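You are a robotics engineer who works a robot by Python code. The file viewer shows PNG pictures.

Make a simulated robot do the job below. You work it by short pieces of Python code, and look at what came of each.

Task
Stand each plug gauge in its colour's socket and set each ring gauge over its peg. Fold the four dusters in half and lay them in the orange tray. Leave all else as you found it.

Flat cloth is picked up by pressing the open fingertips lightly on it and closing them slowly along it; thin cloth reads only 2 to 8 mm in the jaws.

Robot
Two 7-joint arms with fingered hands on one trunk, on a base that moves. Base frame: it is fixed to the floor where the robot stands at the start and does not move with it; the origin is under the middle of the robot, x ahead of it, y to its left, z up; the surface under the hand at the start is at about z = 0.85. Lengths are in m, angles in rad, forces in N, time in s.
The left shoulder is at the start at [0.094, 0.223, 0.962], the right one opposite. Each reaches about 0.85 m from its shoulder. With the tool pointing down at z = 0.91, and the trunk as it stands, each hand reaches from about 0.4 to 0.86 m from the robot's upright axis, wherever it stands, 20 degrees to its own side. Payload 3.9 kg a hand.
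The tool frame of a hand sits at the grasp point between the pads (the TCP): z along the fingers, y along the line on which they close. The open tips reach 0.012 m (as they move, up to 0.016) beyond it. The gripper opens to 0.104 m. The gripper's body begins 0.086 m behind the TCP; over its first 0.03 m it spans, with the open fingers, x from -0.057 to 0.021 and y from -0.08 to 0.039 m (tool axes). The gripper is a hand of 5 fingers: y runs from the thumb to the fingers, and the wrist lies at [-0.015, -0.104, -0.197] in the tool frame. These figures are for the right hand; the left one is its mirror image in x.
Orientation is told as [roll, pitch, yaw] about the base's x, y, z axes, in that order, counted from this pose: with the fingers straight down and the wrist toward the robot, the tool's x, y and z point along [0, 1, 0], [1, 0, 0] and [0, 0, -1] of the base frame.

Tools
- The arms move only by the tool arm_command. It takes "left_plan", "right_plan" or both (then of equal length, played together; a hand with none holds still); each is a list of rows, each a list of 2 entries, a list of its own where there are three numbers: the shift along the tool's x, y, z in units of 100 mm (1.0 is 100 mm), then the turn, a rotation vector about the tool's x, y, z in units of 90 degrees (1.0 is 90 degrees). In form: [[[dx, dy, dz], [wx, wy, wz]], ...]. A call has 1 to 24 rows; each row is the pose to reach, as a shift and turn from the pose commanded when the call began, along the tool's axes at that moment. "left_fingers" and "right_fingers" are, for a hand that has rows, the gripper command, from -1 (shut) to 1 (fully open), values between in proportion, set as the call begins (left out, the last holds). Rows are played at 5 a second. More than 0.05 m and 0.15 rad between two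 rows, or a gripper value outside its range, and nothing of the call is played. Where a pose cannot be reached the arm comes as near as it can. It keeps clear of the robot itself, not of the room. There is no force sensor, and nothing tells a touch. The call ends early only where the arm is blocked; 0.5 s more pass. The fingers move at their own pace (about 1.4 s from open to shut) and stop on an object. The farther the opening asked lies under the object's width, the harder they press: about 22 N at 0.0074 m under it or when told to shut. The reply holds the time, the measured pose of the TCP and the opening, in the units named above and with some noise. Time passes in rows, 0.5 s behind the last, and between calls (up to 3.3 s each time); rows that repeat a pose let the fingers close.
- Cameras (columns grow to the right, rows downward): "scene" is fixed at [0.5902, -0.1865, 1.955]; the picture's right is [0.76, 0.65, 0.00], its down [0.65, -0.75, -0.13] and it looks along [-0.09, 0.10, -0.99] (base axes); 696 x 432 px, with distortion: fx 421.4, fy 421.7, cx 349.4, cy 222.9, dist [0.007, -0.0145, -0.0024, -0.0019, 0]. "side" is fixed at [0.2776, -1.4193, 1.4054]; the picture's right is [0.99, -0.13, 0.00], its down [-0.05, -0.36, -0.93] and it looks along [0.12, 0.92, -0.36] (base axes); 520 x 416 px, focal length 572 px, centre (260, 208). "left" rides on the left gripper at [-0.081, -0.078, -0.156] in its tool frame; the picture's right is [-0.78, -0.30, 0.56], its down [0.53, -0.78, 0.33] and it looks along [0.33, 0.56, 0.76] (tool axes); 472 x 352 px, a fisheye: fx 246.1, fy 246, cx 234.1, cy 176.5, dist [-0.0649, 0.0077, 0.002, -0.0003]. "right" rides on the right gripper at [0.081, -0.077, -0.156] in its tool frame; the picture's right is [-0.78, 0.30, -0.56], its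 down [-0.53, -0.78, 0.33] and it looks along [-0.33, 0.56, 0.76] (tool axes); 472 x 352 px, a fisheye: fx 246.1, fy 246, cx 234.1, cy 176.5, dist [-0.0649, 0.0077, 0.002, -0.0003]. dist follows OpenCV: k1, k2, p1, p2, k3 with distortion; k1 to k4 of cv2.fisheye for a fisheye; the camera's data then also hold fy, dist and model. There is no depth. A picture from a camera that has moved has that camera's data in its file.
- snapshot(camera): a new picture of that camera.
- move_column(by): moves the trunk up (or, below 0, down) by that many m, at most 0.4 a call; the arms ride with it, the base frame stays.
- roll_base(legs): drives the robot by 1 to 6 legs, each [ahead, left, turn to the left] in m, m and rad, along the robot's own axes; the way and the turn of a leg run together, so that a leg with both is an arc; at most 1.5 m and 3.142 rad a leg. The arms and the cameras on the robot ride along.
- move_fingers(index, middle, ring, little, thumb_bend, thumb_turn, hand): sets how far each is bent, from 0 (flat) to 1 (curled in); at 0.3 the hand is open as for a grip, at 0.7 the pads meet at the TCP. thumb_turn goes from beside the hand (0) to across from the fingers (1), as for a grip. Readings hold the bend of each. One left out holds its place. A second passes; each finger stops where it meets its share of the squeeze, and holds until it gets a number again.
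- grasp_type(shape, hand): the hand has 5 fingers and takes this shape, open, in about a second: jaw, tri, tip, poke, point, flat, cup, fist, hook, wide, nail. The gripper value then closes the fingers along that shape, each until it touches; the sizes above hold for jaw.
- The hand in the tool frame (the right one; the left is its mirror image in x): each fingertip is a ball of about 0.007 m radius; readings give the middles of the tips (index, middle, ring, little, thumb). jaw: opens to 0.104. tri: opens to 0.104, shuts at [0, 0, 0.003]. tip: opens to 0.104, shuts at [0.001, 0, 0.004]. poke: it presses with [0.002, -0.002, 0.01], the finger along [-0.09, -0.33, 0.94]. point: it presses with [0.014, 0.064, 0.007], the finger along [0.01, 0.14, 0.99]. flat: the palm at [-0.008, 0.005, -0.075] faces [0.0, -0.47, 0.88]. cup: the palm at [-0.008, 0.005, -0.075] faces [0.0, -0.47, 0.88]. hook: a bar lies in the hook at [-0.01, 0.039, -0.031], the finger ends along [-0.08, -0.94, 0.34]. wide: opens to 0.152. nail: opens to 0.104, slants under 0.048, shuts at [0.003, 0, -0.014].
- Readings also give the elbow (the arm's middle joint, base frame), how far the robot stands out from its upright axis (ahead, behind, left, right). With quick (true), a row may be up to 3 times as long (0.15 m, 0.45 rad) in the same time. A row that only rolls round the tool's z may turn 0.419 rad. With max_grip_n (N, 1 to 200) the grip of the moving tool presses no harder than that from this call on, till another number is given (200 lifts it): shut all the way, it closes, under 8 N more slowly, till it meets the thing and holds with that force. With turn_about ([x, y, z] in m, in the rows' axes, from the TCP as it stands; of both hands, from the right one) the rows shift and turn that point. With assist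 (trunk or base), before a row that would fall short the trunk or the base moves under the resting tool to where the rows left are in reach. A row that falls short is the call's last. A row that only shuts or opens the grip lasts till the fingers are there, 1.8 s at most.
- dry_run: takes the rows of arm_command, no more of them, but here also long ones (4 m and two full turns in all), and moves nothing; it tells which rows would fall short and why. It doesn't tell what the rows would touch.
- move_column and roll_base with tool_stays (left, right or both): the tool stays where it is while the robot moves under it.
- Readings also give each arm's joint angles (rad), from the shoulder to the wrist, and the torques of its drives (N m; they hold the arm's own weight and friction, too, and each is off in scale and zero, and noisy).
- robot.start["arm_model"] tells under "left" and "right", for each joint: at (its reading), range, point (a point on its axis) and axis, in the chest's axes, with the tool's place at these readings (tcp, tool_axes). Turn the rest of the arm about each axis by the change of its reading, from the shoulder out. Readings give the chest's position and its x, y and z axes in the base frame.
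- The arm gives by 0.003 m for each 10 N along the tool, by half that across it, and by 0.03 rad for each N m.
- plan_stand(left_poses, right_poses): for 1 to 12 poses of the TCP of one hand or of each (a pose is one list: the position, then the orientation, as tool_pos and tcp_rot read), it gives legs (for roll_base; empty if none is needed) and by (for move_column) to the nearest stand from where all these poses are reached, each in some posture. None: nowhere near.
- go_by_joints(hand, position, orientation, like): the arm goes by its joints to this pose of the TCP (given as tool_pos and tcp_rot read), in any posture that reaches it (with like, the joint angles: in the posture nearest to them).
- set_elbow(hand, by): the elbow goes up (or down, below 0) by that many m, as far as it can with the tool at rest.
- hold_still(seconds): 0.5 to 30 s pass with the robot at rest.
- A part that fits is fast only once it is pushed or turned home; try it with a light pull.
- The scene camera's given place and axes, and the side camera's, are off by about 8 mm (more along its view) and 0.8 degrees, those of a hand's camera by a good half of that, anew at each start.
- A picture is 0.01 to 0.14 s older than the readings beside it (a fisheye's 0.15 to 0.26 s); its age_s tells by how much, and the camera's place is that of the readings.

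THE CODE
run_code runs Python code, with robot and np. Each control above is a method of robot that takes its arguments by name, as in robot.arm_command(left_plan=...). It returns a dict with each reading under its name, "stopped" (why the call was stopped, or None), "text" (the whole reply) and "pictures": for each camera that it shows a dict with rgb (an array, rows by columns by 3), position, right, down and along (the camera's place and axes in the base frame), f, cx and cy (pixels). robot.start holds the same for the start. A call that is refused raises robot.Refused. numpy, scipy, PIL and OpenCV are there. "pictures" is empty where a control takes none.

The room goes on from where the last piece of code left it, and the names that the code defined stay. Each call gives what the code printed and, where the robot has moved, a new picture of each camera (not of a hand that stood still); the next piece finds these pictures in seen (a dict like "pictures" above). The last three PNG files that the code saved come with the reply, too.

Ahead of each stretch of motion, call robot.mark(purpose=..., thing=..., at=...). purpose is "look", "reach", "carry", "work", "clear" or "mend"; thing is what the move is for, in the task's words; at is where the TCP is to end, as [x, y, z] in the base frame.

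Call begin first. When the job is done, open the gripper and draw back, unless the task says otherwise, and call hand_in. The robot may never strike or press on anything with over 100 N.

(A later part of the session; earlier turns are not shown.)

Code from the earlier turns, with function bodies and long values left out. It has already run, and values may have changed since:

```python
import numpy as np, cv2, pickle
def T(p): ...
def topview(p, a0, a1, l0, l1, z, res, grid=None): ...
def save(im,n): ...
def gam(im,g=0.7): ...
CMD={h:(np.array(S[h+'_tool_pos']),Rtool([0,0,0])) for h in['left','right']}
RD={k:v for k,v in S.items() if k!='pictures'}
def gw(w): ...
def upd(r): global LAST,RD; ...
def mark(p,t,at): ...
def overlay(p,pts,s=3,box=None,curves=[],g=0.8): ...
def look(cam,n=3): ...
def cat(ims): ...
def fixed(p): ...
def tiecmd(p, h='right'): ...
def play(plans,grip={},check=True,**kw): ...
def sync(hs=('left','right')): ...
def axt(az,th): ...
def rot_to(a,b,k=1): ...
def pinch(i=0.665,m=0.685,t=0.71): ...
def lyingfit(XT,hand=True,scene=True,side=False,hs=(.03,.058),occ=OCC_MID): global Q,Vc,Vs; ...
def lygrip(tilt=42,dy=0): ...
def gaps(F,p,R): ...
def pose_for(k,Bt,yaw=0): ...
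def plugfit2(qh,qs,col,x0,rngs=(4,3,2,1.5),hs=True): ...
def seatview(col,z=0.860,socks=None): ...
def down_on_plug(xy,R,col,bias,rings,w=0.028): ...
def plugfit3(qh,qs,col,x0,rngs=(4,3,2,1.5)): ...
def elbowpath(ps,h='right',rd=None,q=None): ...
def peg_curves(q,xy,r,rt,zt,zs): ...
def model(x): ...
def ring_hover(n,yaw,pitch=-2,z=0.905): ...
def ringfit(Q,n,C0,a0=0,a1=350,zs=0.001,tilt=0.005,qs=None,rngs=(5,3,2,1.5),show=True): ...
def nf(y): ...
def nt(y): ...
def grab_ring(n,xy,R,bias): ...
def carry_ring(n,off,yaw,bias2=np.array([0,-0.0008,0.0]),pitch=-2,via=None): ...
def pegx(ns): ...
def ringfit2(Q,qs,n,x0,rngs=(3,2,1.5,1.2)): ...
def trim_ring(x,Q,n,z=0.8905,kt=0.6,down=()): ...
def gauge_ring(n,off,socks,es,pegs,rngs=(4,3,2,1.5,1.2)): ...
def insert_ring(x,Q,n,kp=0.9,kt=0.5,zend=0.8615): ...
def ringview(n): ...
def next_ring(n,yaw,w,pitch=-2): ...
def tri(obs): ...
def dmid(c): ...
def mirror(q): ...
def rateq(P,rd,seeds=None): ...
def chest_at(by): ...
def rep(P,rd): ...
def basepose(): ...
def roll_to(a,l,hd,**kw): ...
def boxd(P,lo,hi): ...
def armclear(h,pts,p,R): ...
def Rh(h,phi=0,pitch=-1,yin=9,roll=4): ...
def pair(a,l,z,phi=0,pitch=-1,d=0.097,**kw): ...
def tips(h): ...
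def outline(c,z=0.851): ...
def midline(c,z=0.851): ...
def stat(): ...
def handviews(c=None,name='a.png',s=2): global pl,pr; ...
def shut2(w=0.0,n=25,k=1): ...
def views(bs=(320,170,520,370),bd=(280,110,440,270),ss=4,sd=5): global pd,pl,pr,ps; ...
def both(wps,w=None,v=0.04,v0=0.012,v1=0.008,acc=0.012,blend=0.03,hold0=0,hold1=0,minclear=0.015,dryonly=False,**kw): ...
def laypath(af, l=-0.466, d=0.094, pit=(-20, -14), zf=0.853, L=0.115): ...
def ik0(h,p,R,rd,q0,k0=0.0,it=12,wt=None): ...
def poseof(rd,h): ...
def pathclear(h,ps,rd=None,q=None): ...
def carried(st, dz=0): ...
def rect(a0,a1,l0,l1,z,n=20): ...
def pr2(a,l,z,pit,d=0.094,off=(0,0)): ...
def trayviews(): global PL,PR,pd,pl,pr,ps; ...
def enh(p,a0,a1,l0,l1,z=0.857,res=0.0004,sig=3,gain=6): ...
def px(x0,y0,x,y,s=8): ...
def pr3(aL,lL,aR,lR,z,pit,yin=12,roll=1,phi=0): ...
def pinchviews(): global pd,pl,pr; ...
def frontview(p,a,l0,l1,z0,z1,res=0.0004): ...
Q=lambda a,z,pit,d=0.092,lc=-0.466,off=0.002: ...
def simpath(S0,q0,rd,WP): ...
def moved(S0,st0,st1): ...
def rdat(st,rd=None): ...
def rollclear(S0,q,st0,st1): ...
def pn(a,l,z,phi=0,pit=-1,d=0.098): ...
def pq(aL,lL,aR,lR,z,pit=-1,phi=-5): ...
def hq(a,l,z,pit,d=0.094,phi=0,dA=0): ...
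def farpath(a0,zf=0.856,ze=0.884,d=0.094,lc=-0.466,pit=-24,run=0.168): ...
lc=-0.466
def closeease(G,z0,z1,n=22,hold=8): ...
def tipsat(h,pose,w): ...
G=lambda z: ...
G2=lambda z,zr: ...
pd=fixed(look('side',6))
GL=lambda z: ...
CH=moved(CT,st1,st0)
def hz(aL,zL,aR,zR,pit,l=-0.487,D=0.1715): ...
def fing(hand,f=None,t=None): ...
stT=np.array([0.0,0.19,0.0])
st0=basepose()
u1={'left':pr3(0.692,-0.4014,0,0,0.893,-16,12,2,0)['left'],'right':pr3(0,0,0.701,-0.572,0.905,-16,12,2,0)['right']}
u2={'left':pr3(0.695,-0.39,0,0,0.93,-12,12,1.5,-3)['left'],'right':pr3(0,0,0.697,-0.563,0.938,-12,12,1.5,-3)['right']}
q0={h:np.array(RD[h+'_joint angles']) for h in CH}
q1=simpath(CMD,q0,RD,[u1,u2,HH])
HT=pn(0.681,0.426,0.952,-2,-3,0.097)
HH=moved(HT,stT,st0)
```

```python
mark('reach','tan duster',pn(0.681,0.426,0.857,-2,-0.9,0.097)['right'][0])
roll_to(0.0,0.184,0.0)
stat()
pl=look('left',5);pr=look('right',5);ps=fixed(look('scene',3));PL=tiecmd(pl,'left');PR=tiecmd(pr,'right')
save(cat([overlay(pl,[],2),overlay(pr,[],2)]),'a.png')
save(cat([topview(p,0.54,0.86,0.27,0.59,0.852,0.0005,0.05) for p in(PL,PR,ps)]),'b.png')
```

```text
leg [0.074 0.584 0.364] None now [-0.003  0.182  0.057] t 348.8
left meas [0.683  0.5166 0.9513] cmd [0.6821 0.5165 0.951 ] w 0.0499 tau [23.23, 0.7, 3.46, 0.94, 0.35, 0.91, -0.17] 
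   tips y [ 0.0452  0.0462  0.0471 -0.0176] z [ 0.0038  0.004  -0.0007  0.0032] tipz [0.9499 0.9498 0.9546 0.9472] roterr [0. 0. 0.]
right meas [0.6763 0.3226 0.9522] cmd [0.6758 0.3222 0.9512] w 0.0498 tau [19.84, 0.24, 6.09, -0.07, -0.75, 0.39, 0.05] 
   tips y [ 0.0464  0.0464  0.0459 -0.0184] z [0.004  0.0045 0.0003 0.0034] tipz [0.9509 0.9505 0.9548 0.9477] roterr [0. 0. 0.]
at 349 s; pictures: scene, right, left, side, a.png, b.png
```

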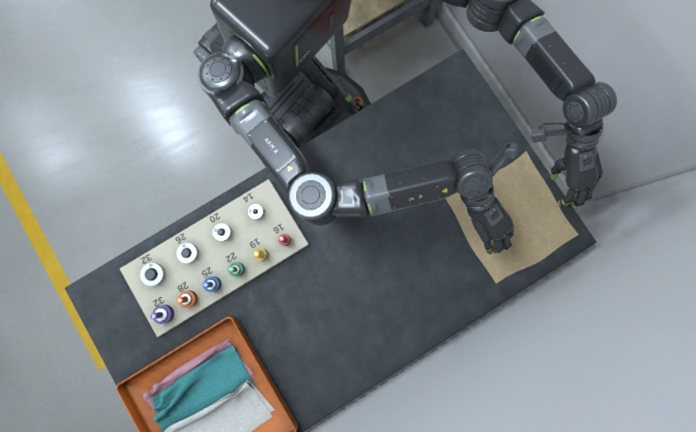

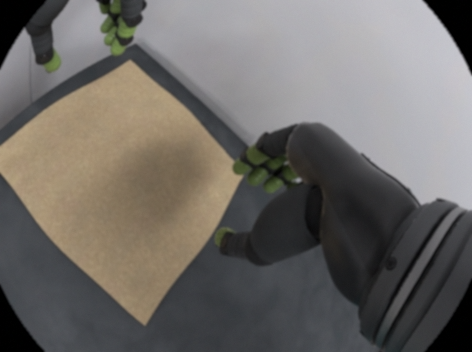

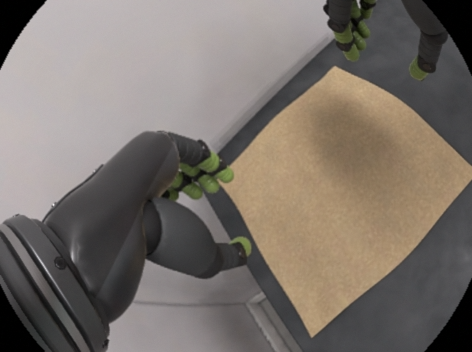

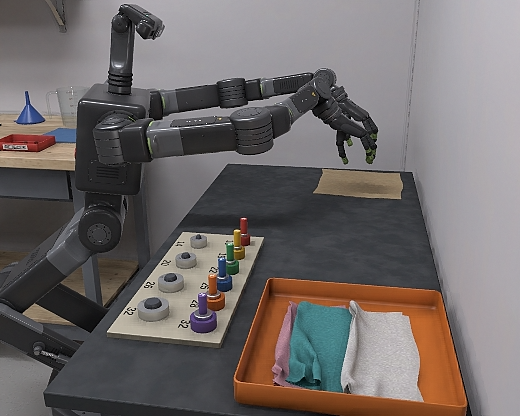

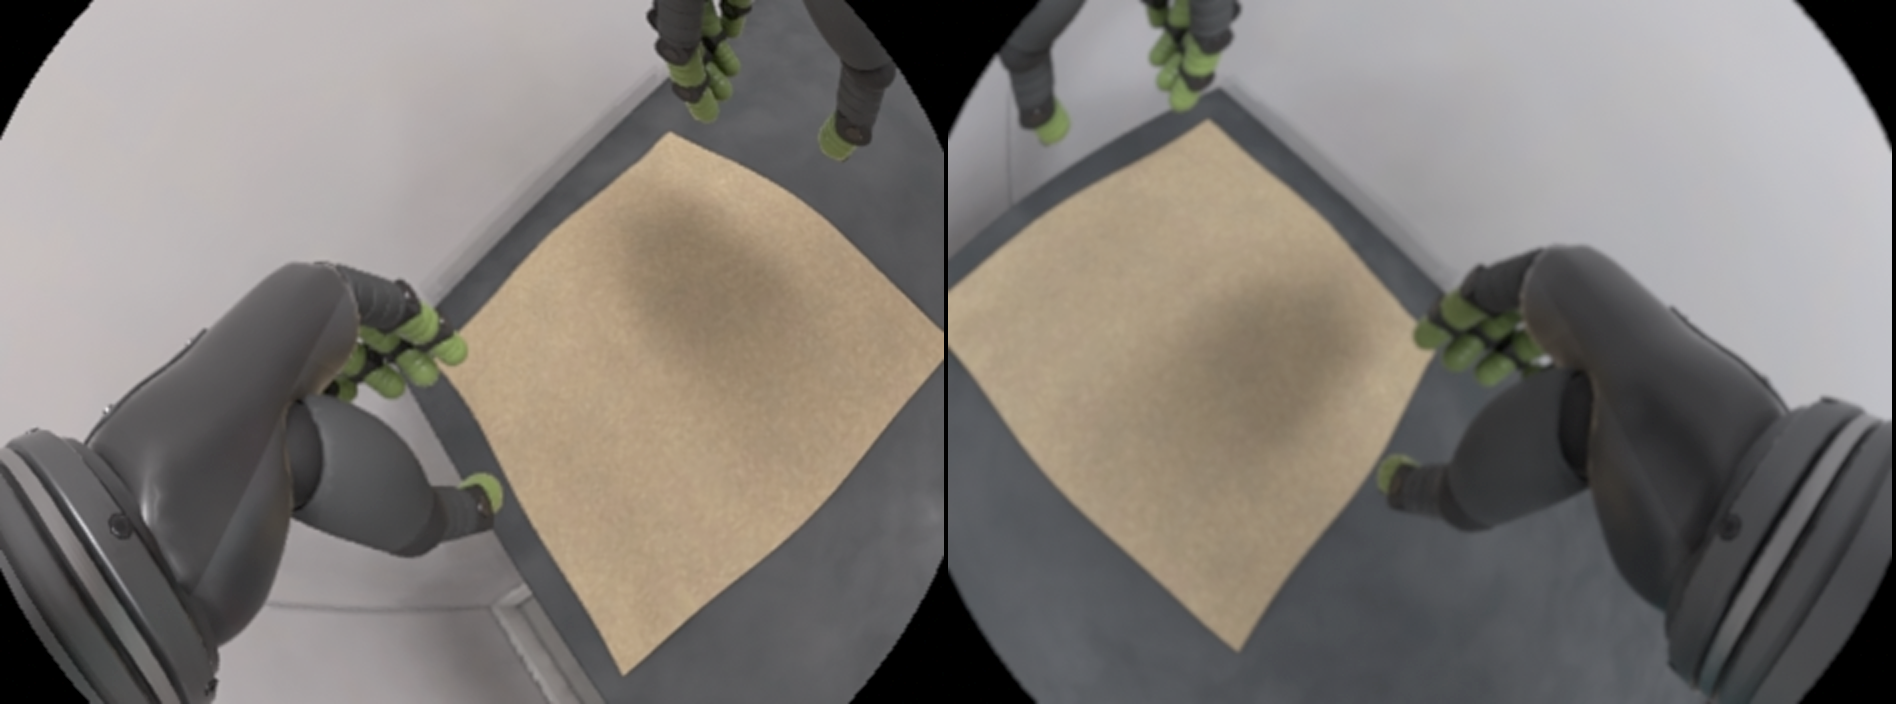

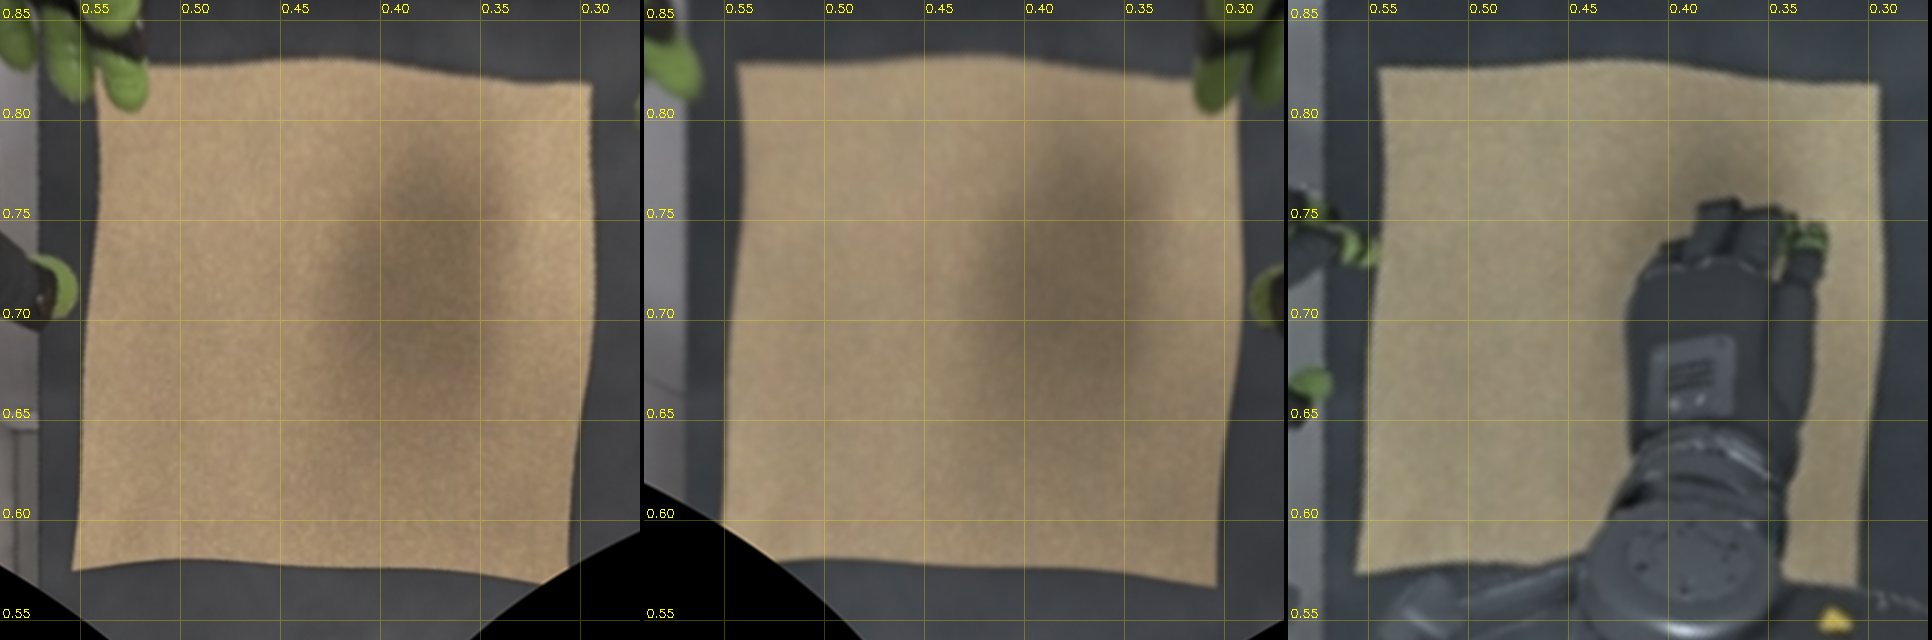

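```python
G=lambda z,pit=-0.4:pq(0.691,0.516,0.6815,0.324,z,pit,-2.8)
mark('reach','tan duster',G(0.8575)['right'][0])
both([G(0.885),G(0.8575)],v=0.02,v0=0.01,v1=0.004,acc=0.006)
stat();pinchviews()
```

```text
left clear 0.057 ('table', 10) ik err 0.0 margin 0.28
right clear 0.057 ('table', 10) ik err 0.0 margin 0.66
left n 7 pos [0.813  0.2858 0.8629] err mm [-1.2  1.5  5.4] rot err [ 0.2  -0.14  0.1 ] w 0.0492 elbow [0.29  0.513 1.056]
right n 7 pos [0.7467 0.1055 0.8631] err mm [-0.7  1.4  5.6] rot err [ 0.33 -0.    0.05] w 0.0494 elbow [0.44  0.02  1.057]
left meas [0.6894 0.517  0.8629] cmd [0.691  0.516  0.8575] w 0.0492 tau [20.83, -0.18, 1.24, 0.77, 0.35, 0.29, -0.32] 
   tips y [ 0.0452  0.047   0.0471 -0.0176] z [ 0.0038  0.0037 -0.0007  0.0032] tipz [0.8594 0.8595 0.8638 0.8596] roterr [ 0.23 -0.07  0.1 ]
right meas [0.6804 0.3252 0.8631] cmd [0.6815 0.324  0.8575] w 0.0494 tau [15.88, -0.17, 3.8, -0.3, -0.21, 0.13, -0.06] 
   tips y [ 0.0464  0.0464  0.0459 -0.0184] z [0.004  0.0045 0.0003 0.0034] tipz [0.8595 0.8588 0.8627 0.8596] roterr [0.32 0.1  0.05]
at 351 s; pictures: scene, right, left, side, a.png, c.png
```

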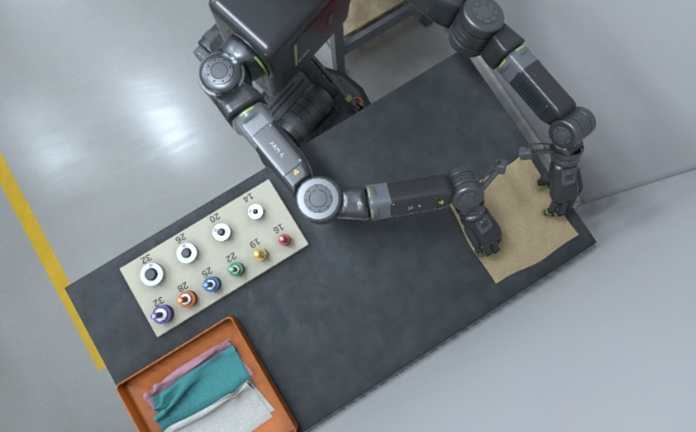

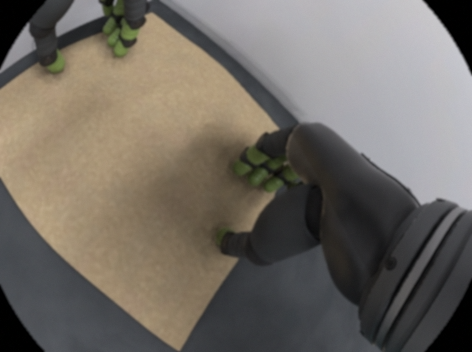

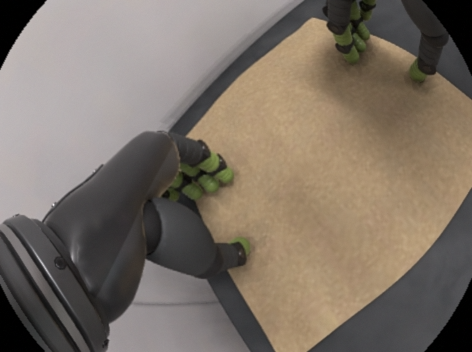

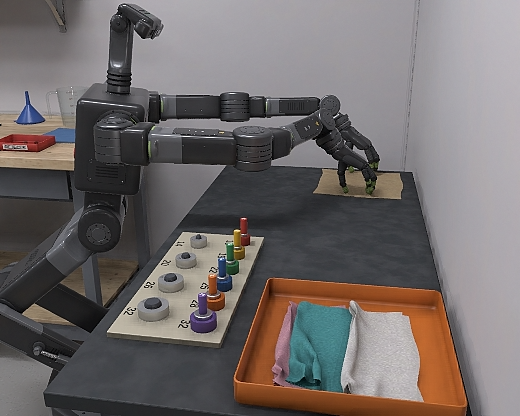

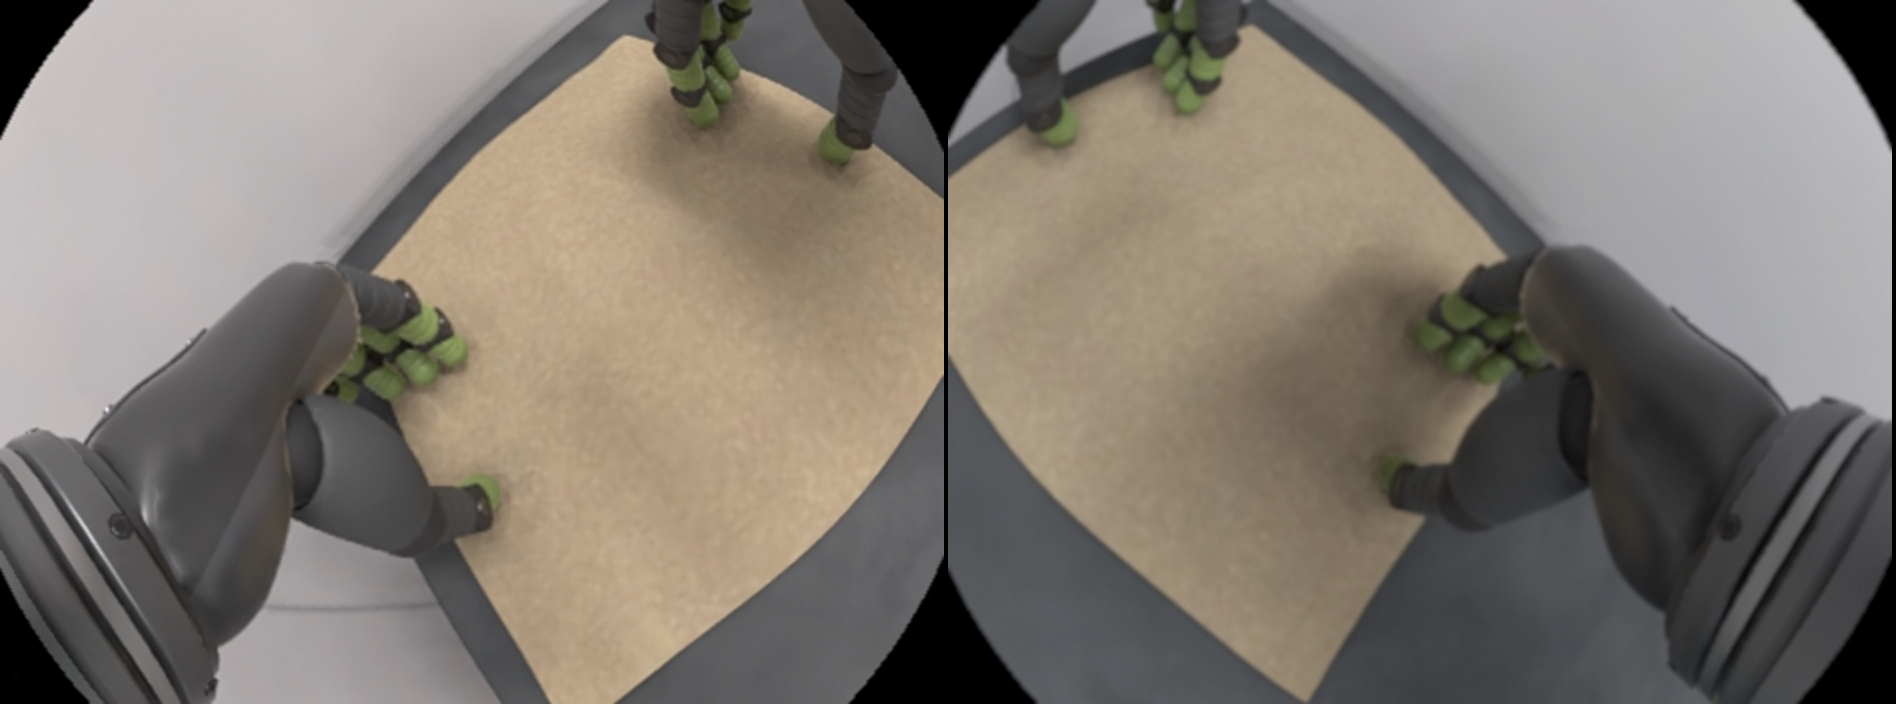

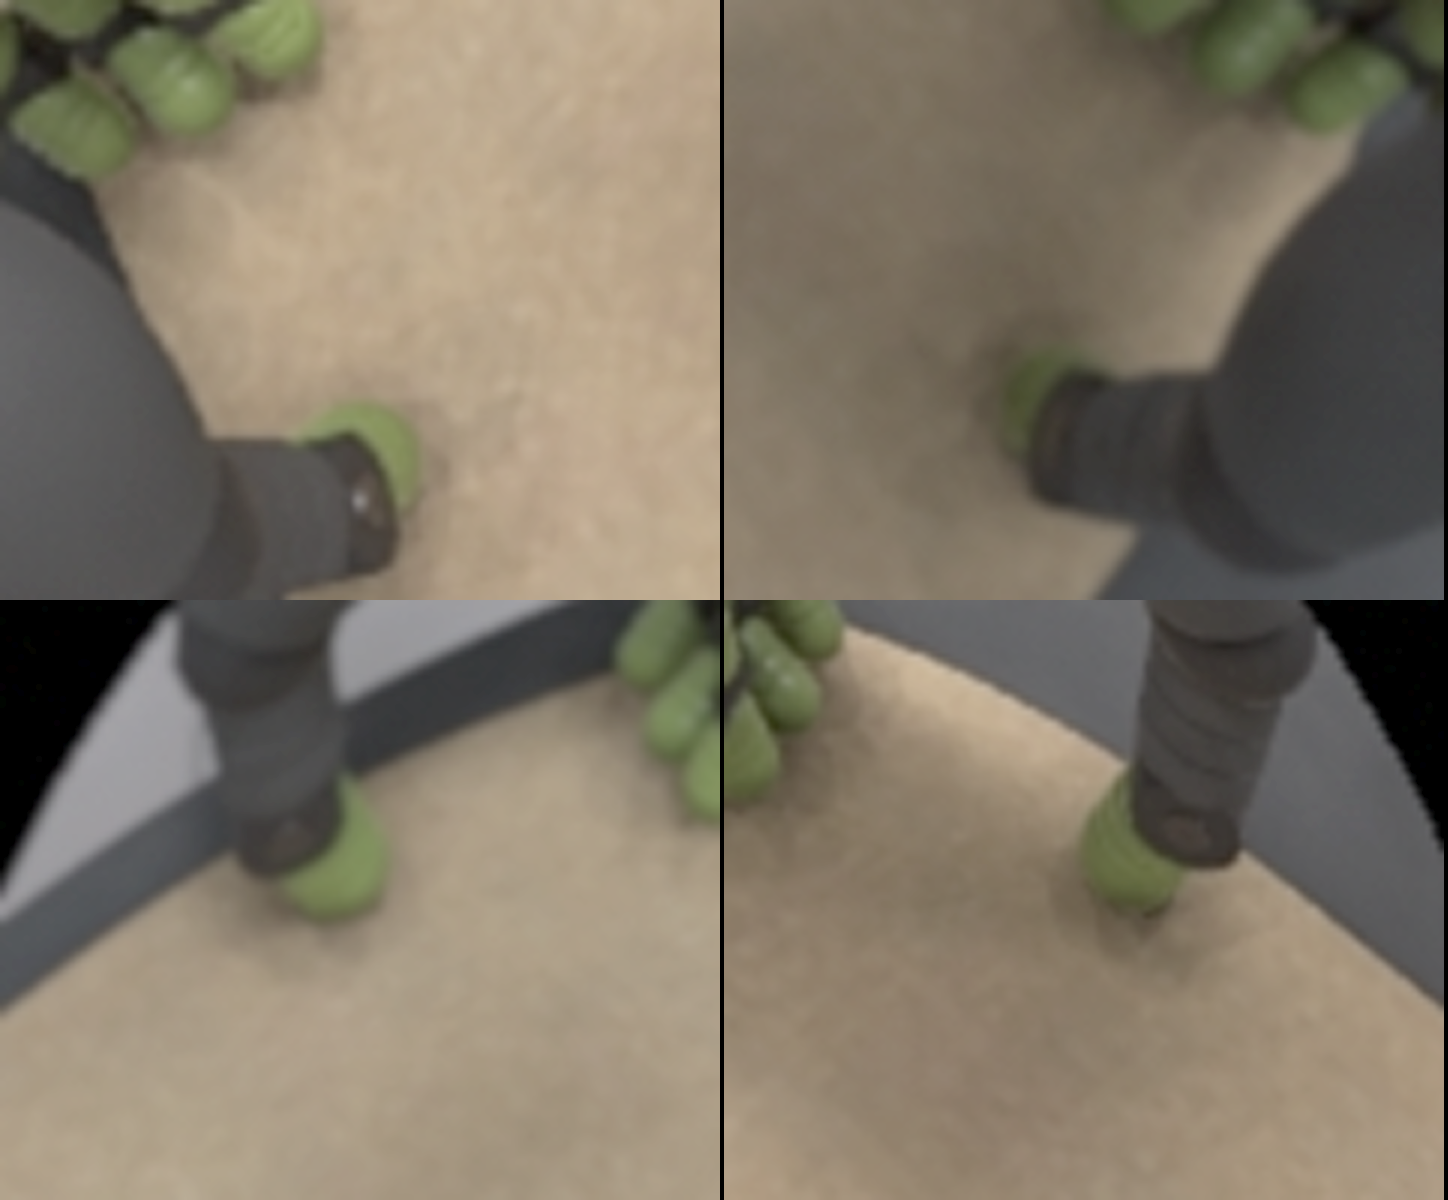

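```python
mark('work','tan duster',G(0.8575)['right'][0])
fing('left',0.67);fing('right',0.67)
stat()
import time
pinchviews();pinchviews()
```

```text
left None 352.1 [0.59, 0.42, 0.58, 0.57, 0.62, 1.0] [0.4, 0.4, 0.4, 0.4, 0.61, 1.0]
right None 353.4 [0.67, 0.42, 0.67, 0.59, 0.62, 1.0] [0.58, 0.44, 0.6, 0.56, 0.62, 1.0]
left meas [0.6948 0.5143 0.8648] cmd [0.691  0.516  0.8575] w 0.0145 tau [18.93, 2.75, -0.12, 0.07, -0.35, -0.58, -0.22] 
   tips y [ 0.0107  0.0419  0.0116 -0.0183] z [ 0.0031  0.0053 -0.0007  0.0028] tipz [0.8619 0.8604 0.8657 0.8616] roterr [ 0.14 -0.88 -0.35]
right meas [0.6826 0.3263 0.8637] cmd [0.6815 0.324  0.8575] w 0.0247 tau [13.59, 0.62, 3.11, 0.68, 0.88, -0.73, 0.02] 
   tips y [ 0.0214  0.0403  0.0198 -0.0181] z [0.0053 0.0051 0.0025 0.0032] tipz [0.859  0.8595 0.8614 0.86  ] roterr [ 0.32 -1.    0.22]
at 353 s; pictures: scene, right, left, side, a.png, c.png
```

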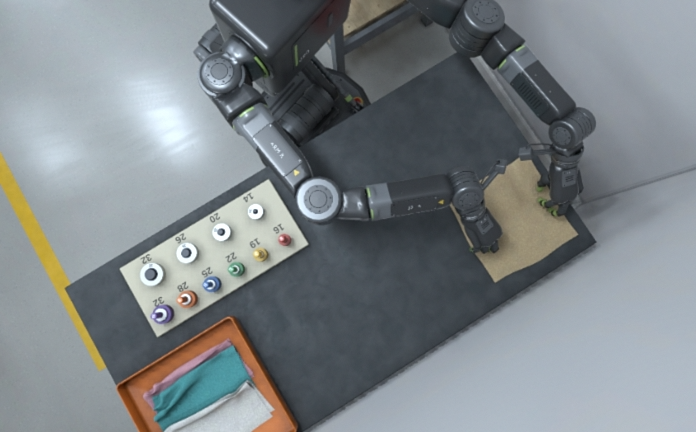

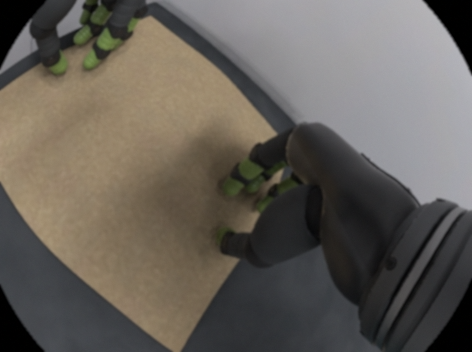

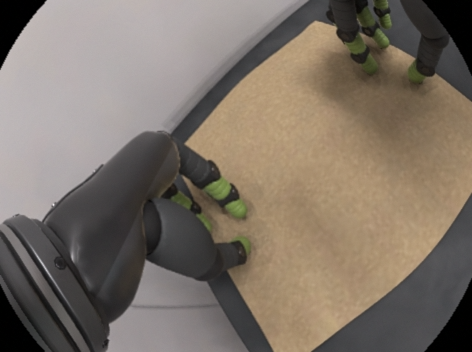

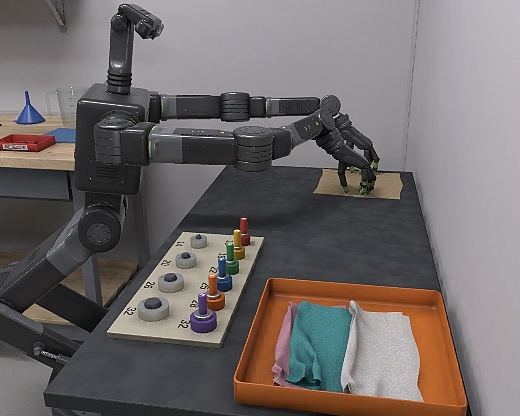

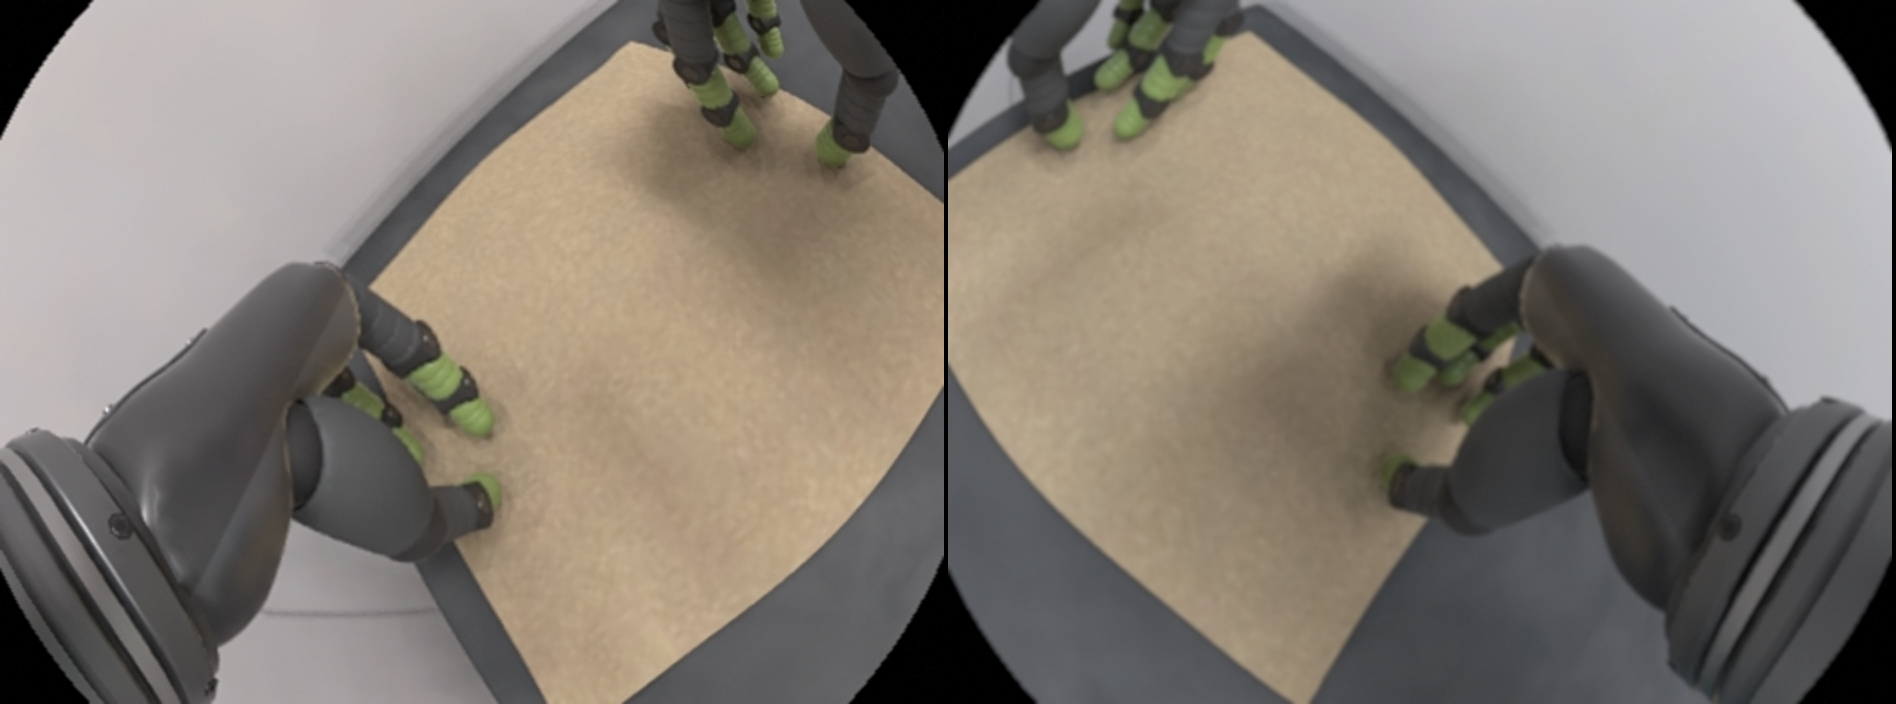

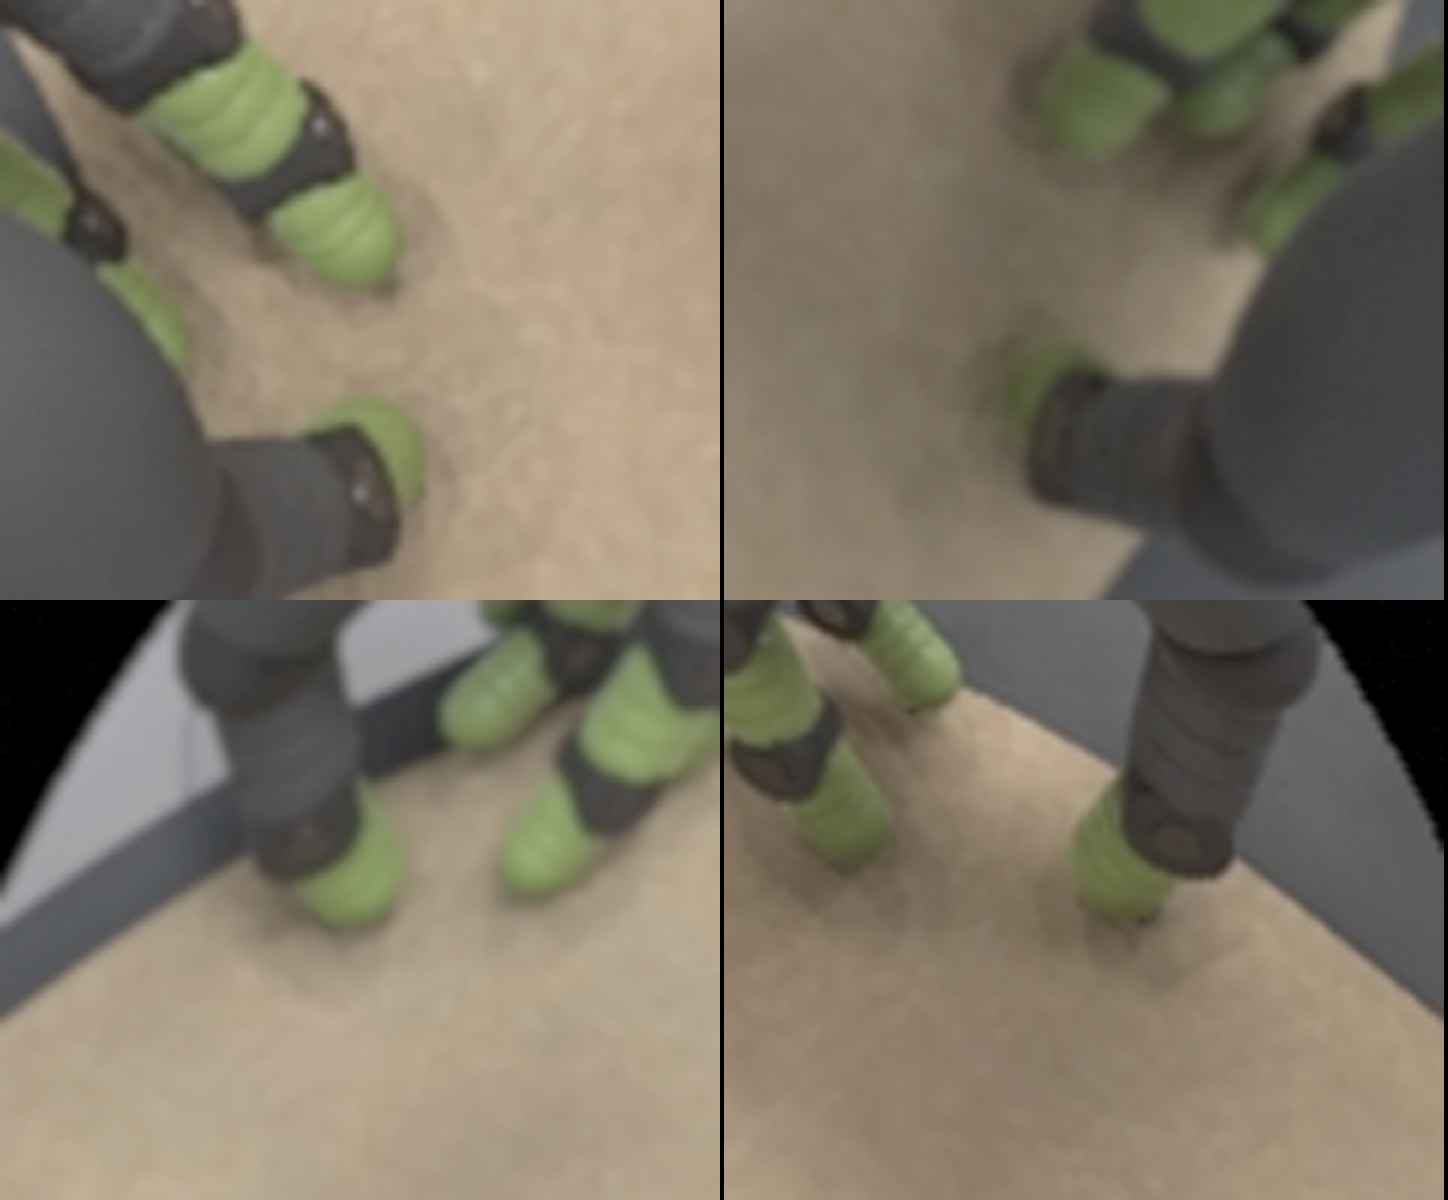

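```python
mark('mend','tan duster',G(0.8585)['right'][0])
fing('left',0.42);fing('right',0.42)
play({h:[G(0.858)[h],G(0.8585)[h],G(0.8585)[h]] for h in('left','right')},{},max_grip_n=32)
stat();print(RD['left_bend'],RD['right_bend']);pinchviews()
```

```text
left None 354.8 [0.58, 0.42, 0.47, 0.44, 0.62, 1.0] [0.67, 0.44, 0.67, 0.58, 0.62, 1.0]
right None 356.1 [0.42, 0.42, 0.42, 0.42, 0.62, 1.0] [0.58, 0.42, 0.47, 0.45, 0.62, 1.0]
left n 3 pos [0.8149 0.283  0.8621] err mm [ 0.7 -1.3  3.6] rot err [ 0.07 -0.13 -0.07] w 0.0463 elbow [0.293 0.513 1.058]
right n 3 pos [0.7471 0.1046 0.8619] err mm [-0.3  0.5  3.4] rot err [ 0.23 -0.28  0.05] w 0.0424 elbow [0.44  0.019 1.057]
left meas [0.6921 0.5149 0.8621] cmd [0.691  0.516  0.8585] w 0.0463 tau [22.06, 1.09, 1.17, 0.71, 0.04, 0.63, -0.23] 
   tips y [ 0.0433  0.0435  0.0439 -0.0188] z [0.0032 0.0032 0.0002 0.0025] tipz [0.8593 0.8592 0.8621 0.8594] roterr [ 0.11 -0.1  -0.07]
right meas [0.6811 0.3244 0.8619] cmd [0.6815 0.324  0.8585] w 0.0424 tau [17.1, -0.01, 4.41, -0.69, -0.35, -0.09, -0.09] 
   tips y [ 0.0409  0.0439  0.0443 -0.0157] z [ 0.0041  0.0038 -0.0001  0.0022] tipz [0.8583 0.8584 0.8622 0.8595] roterr [ 0.31 -0.19  0.05]
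[0.42, 0.42, 0.42, 0.42, 0.62, 1.0] [0.44, 0.42, 0.42, 0.44, 0.63, 1.0]
at 358 s; pictures: scene, right, left, side, a.png, c.png
```

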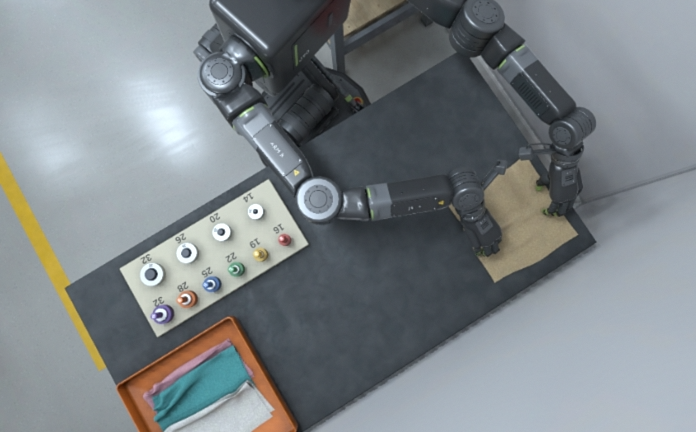

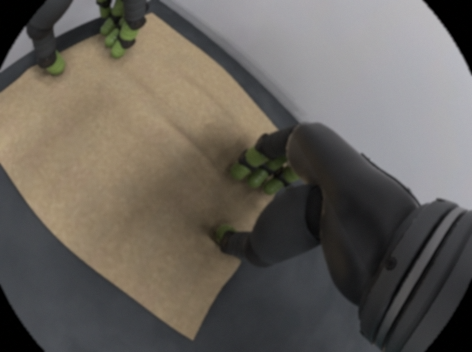

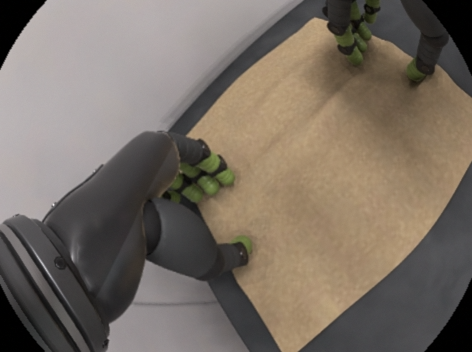

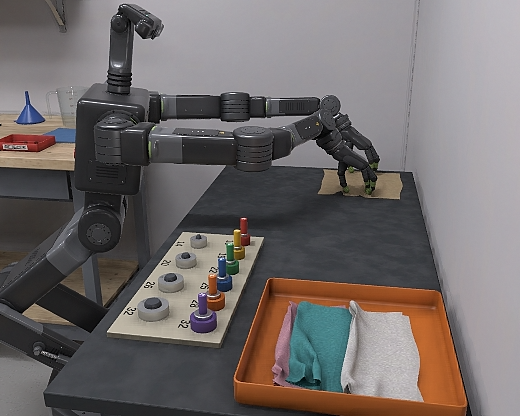

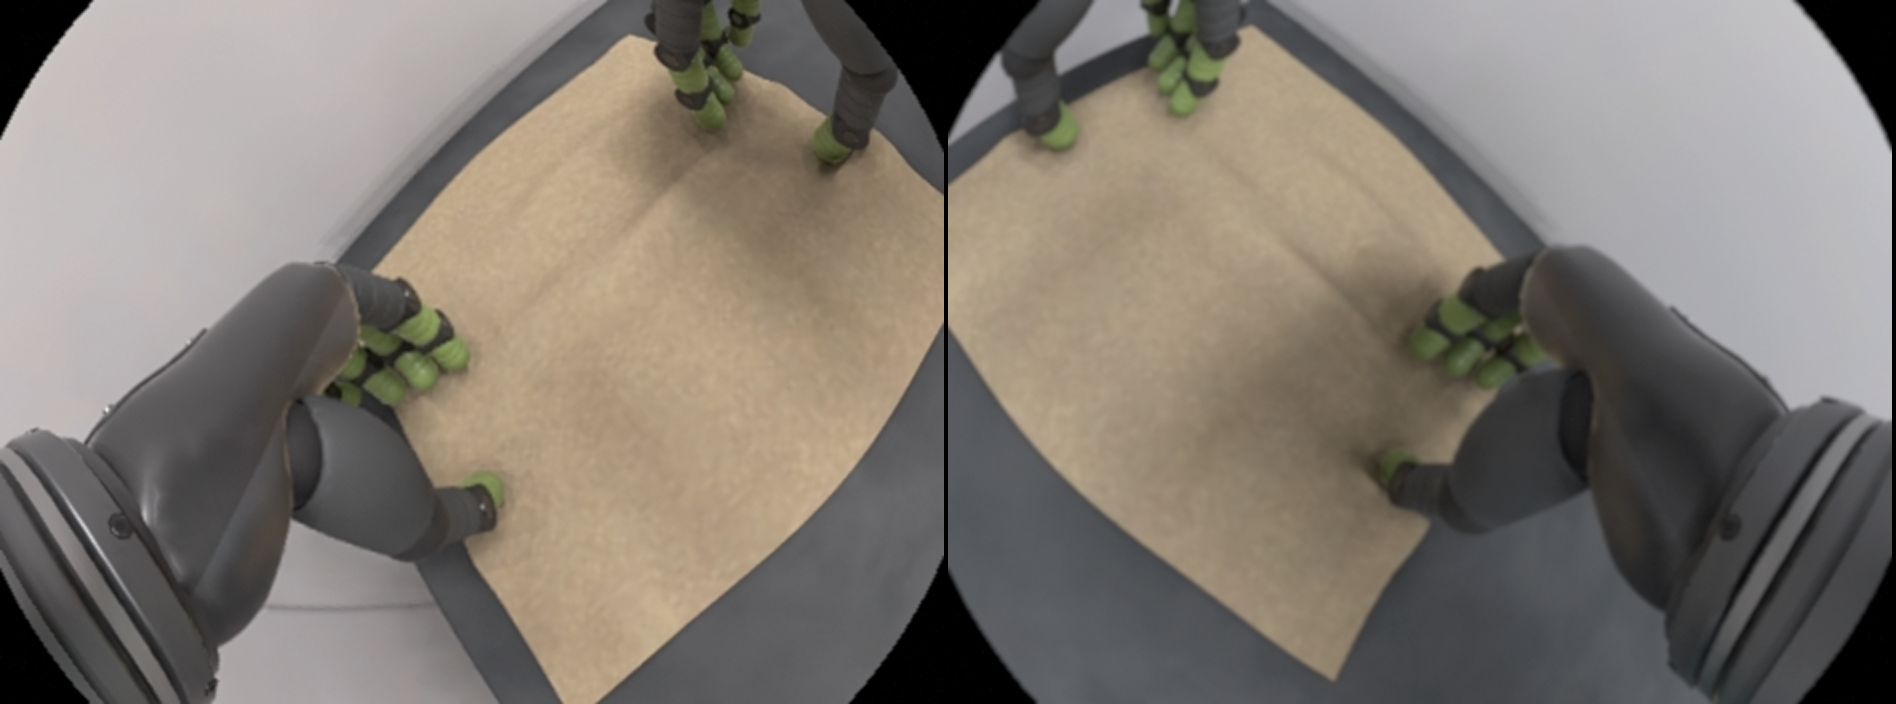

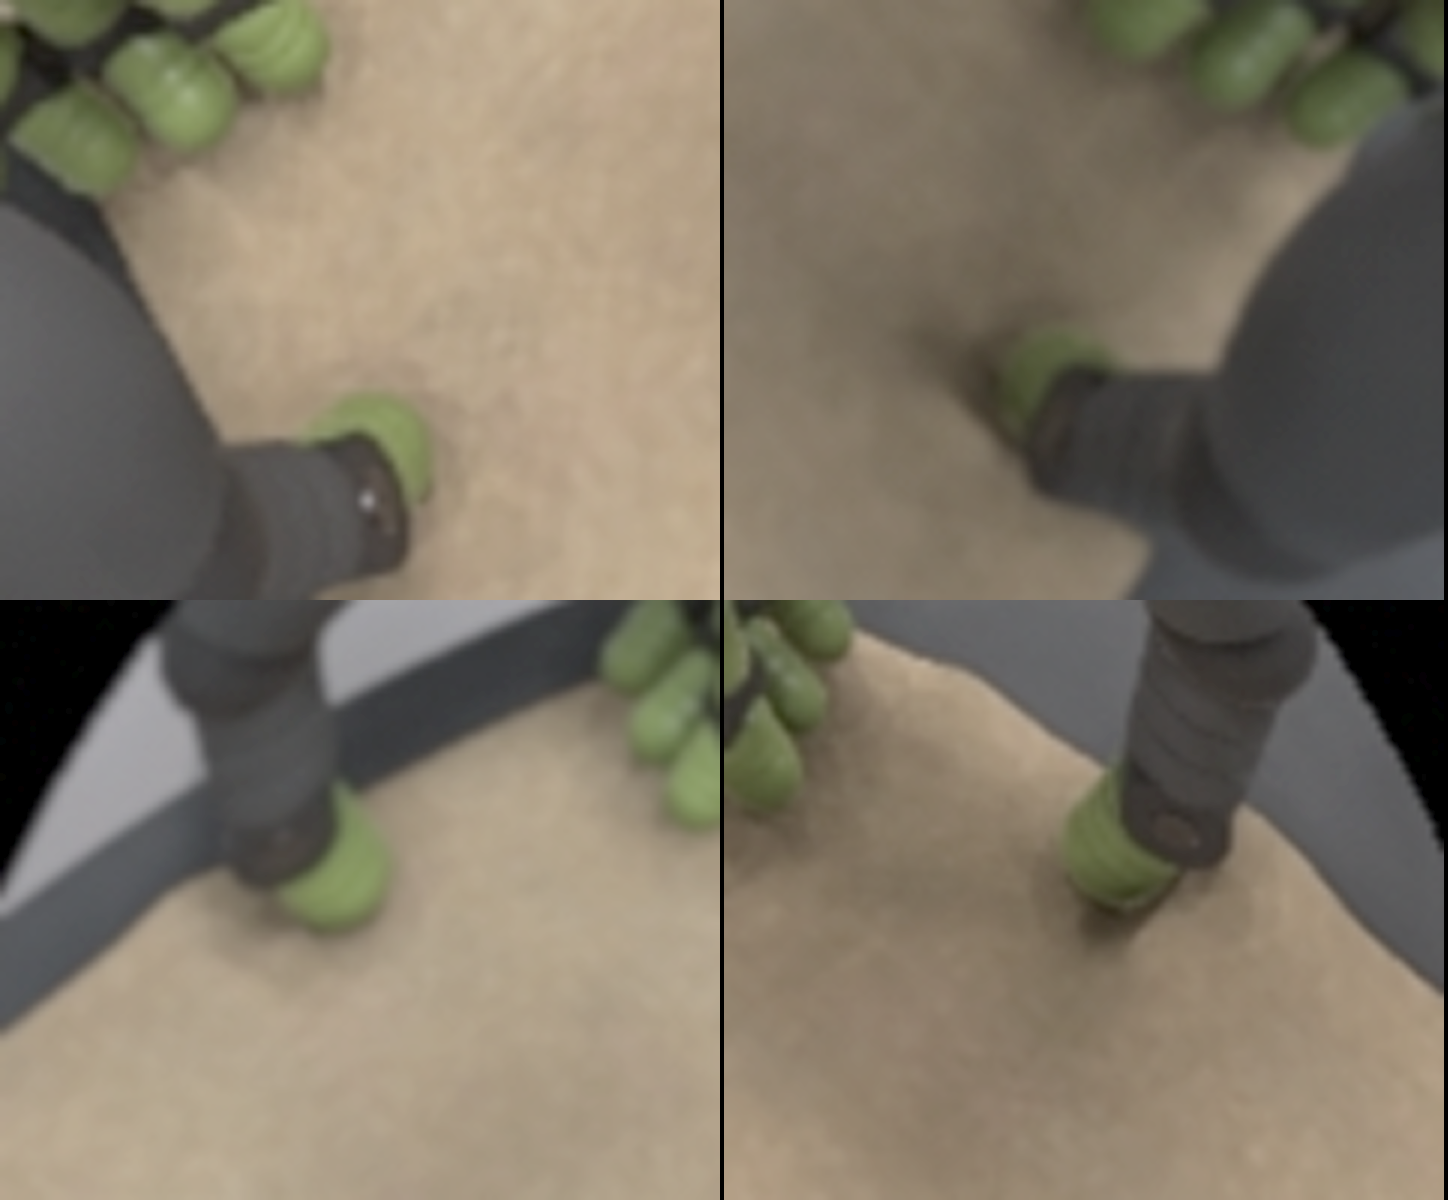

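```python
def tops(a0=0.54,a1=0.86,z=0.852,fn='b.png',g=1.0):
    global pl,pr,ps,pd,PL,PR
    pl=look('left',4);pr=look('right',4);ps=fixed(look('scene',3));pd=fixed(look('side',4));PL=tiecmd(pl,'left');PR=tiecmd(pr,'right')
    save(cat([gam(topview(p,a0,a1,0.27,0.59,z,0.0005,0.05),g) for p in(PL,PR,ps)]),fn)
tops(g=1.3)
save(overlay(pd,[],12,(310,155,410,205),g=1.0),'c.png')
```

```text
at 358 s; pictures: b.png, c.png
```

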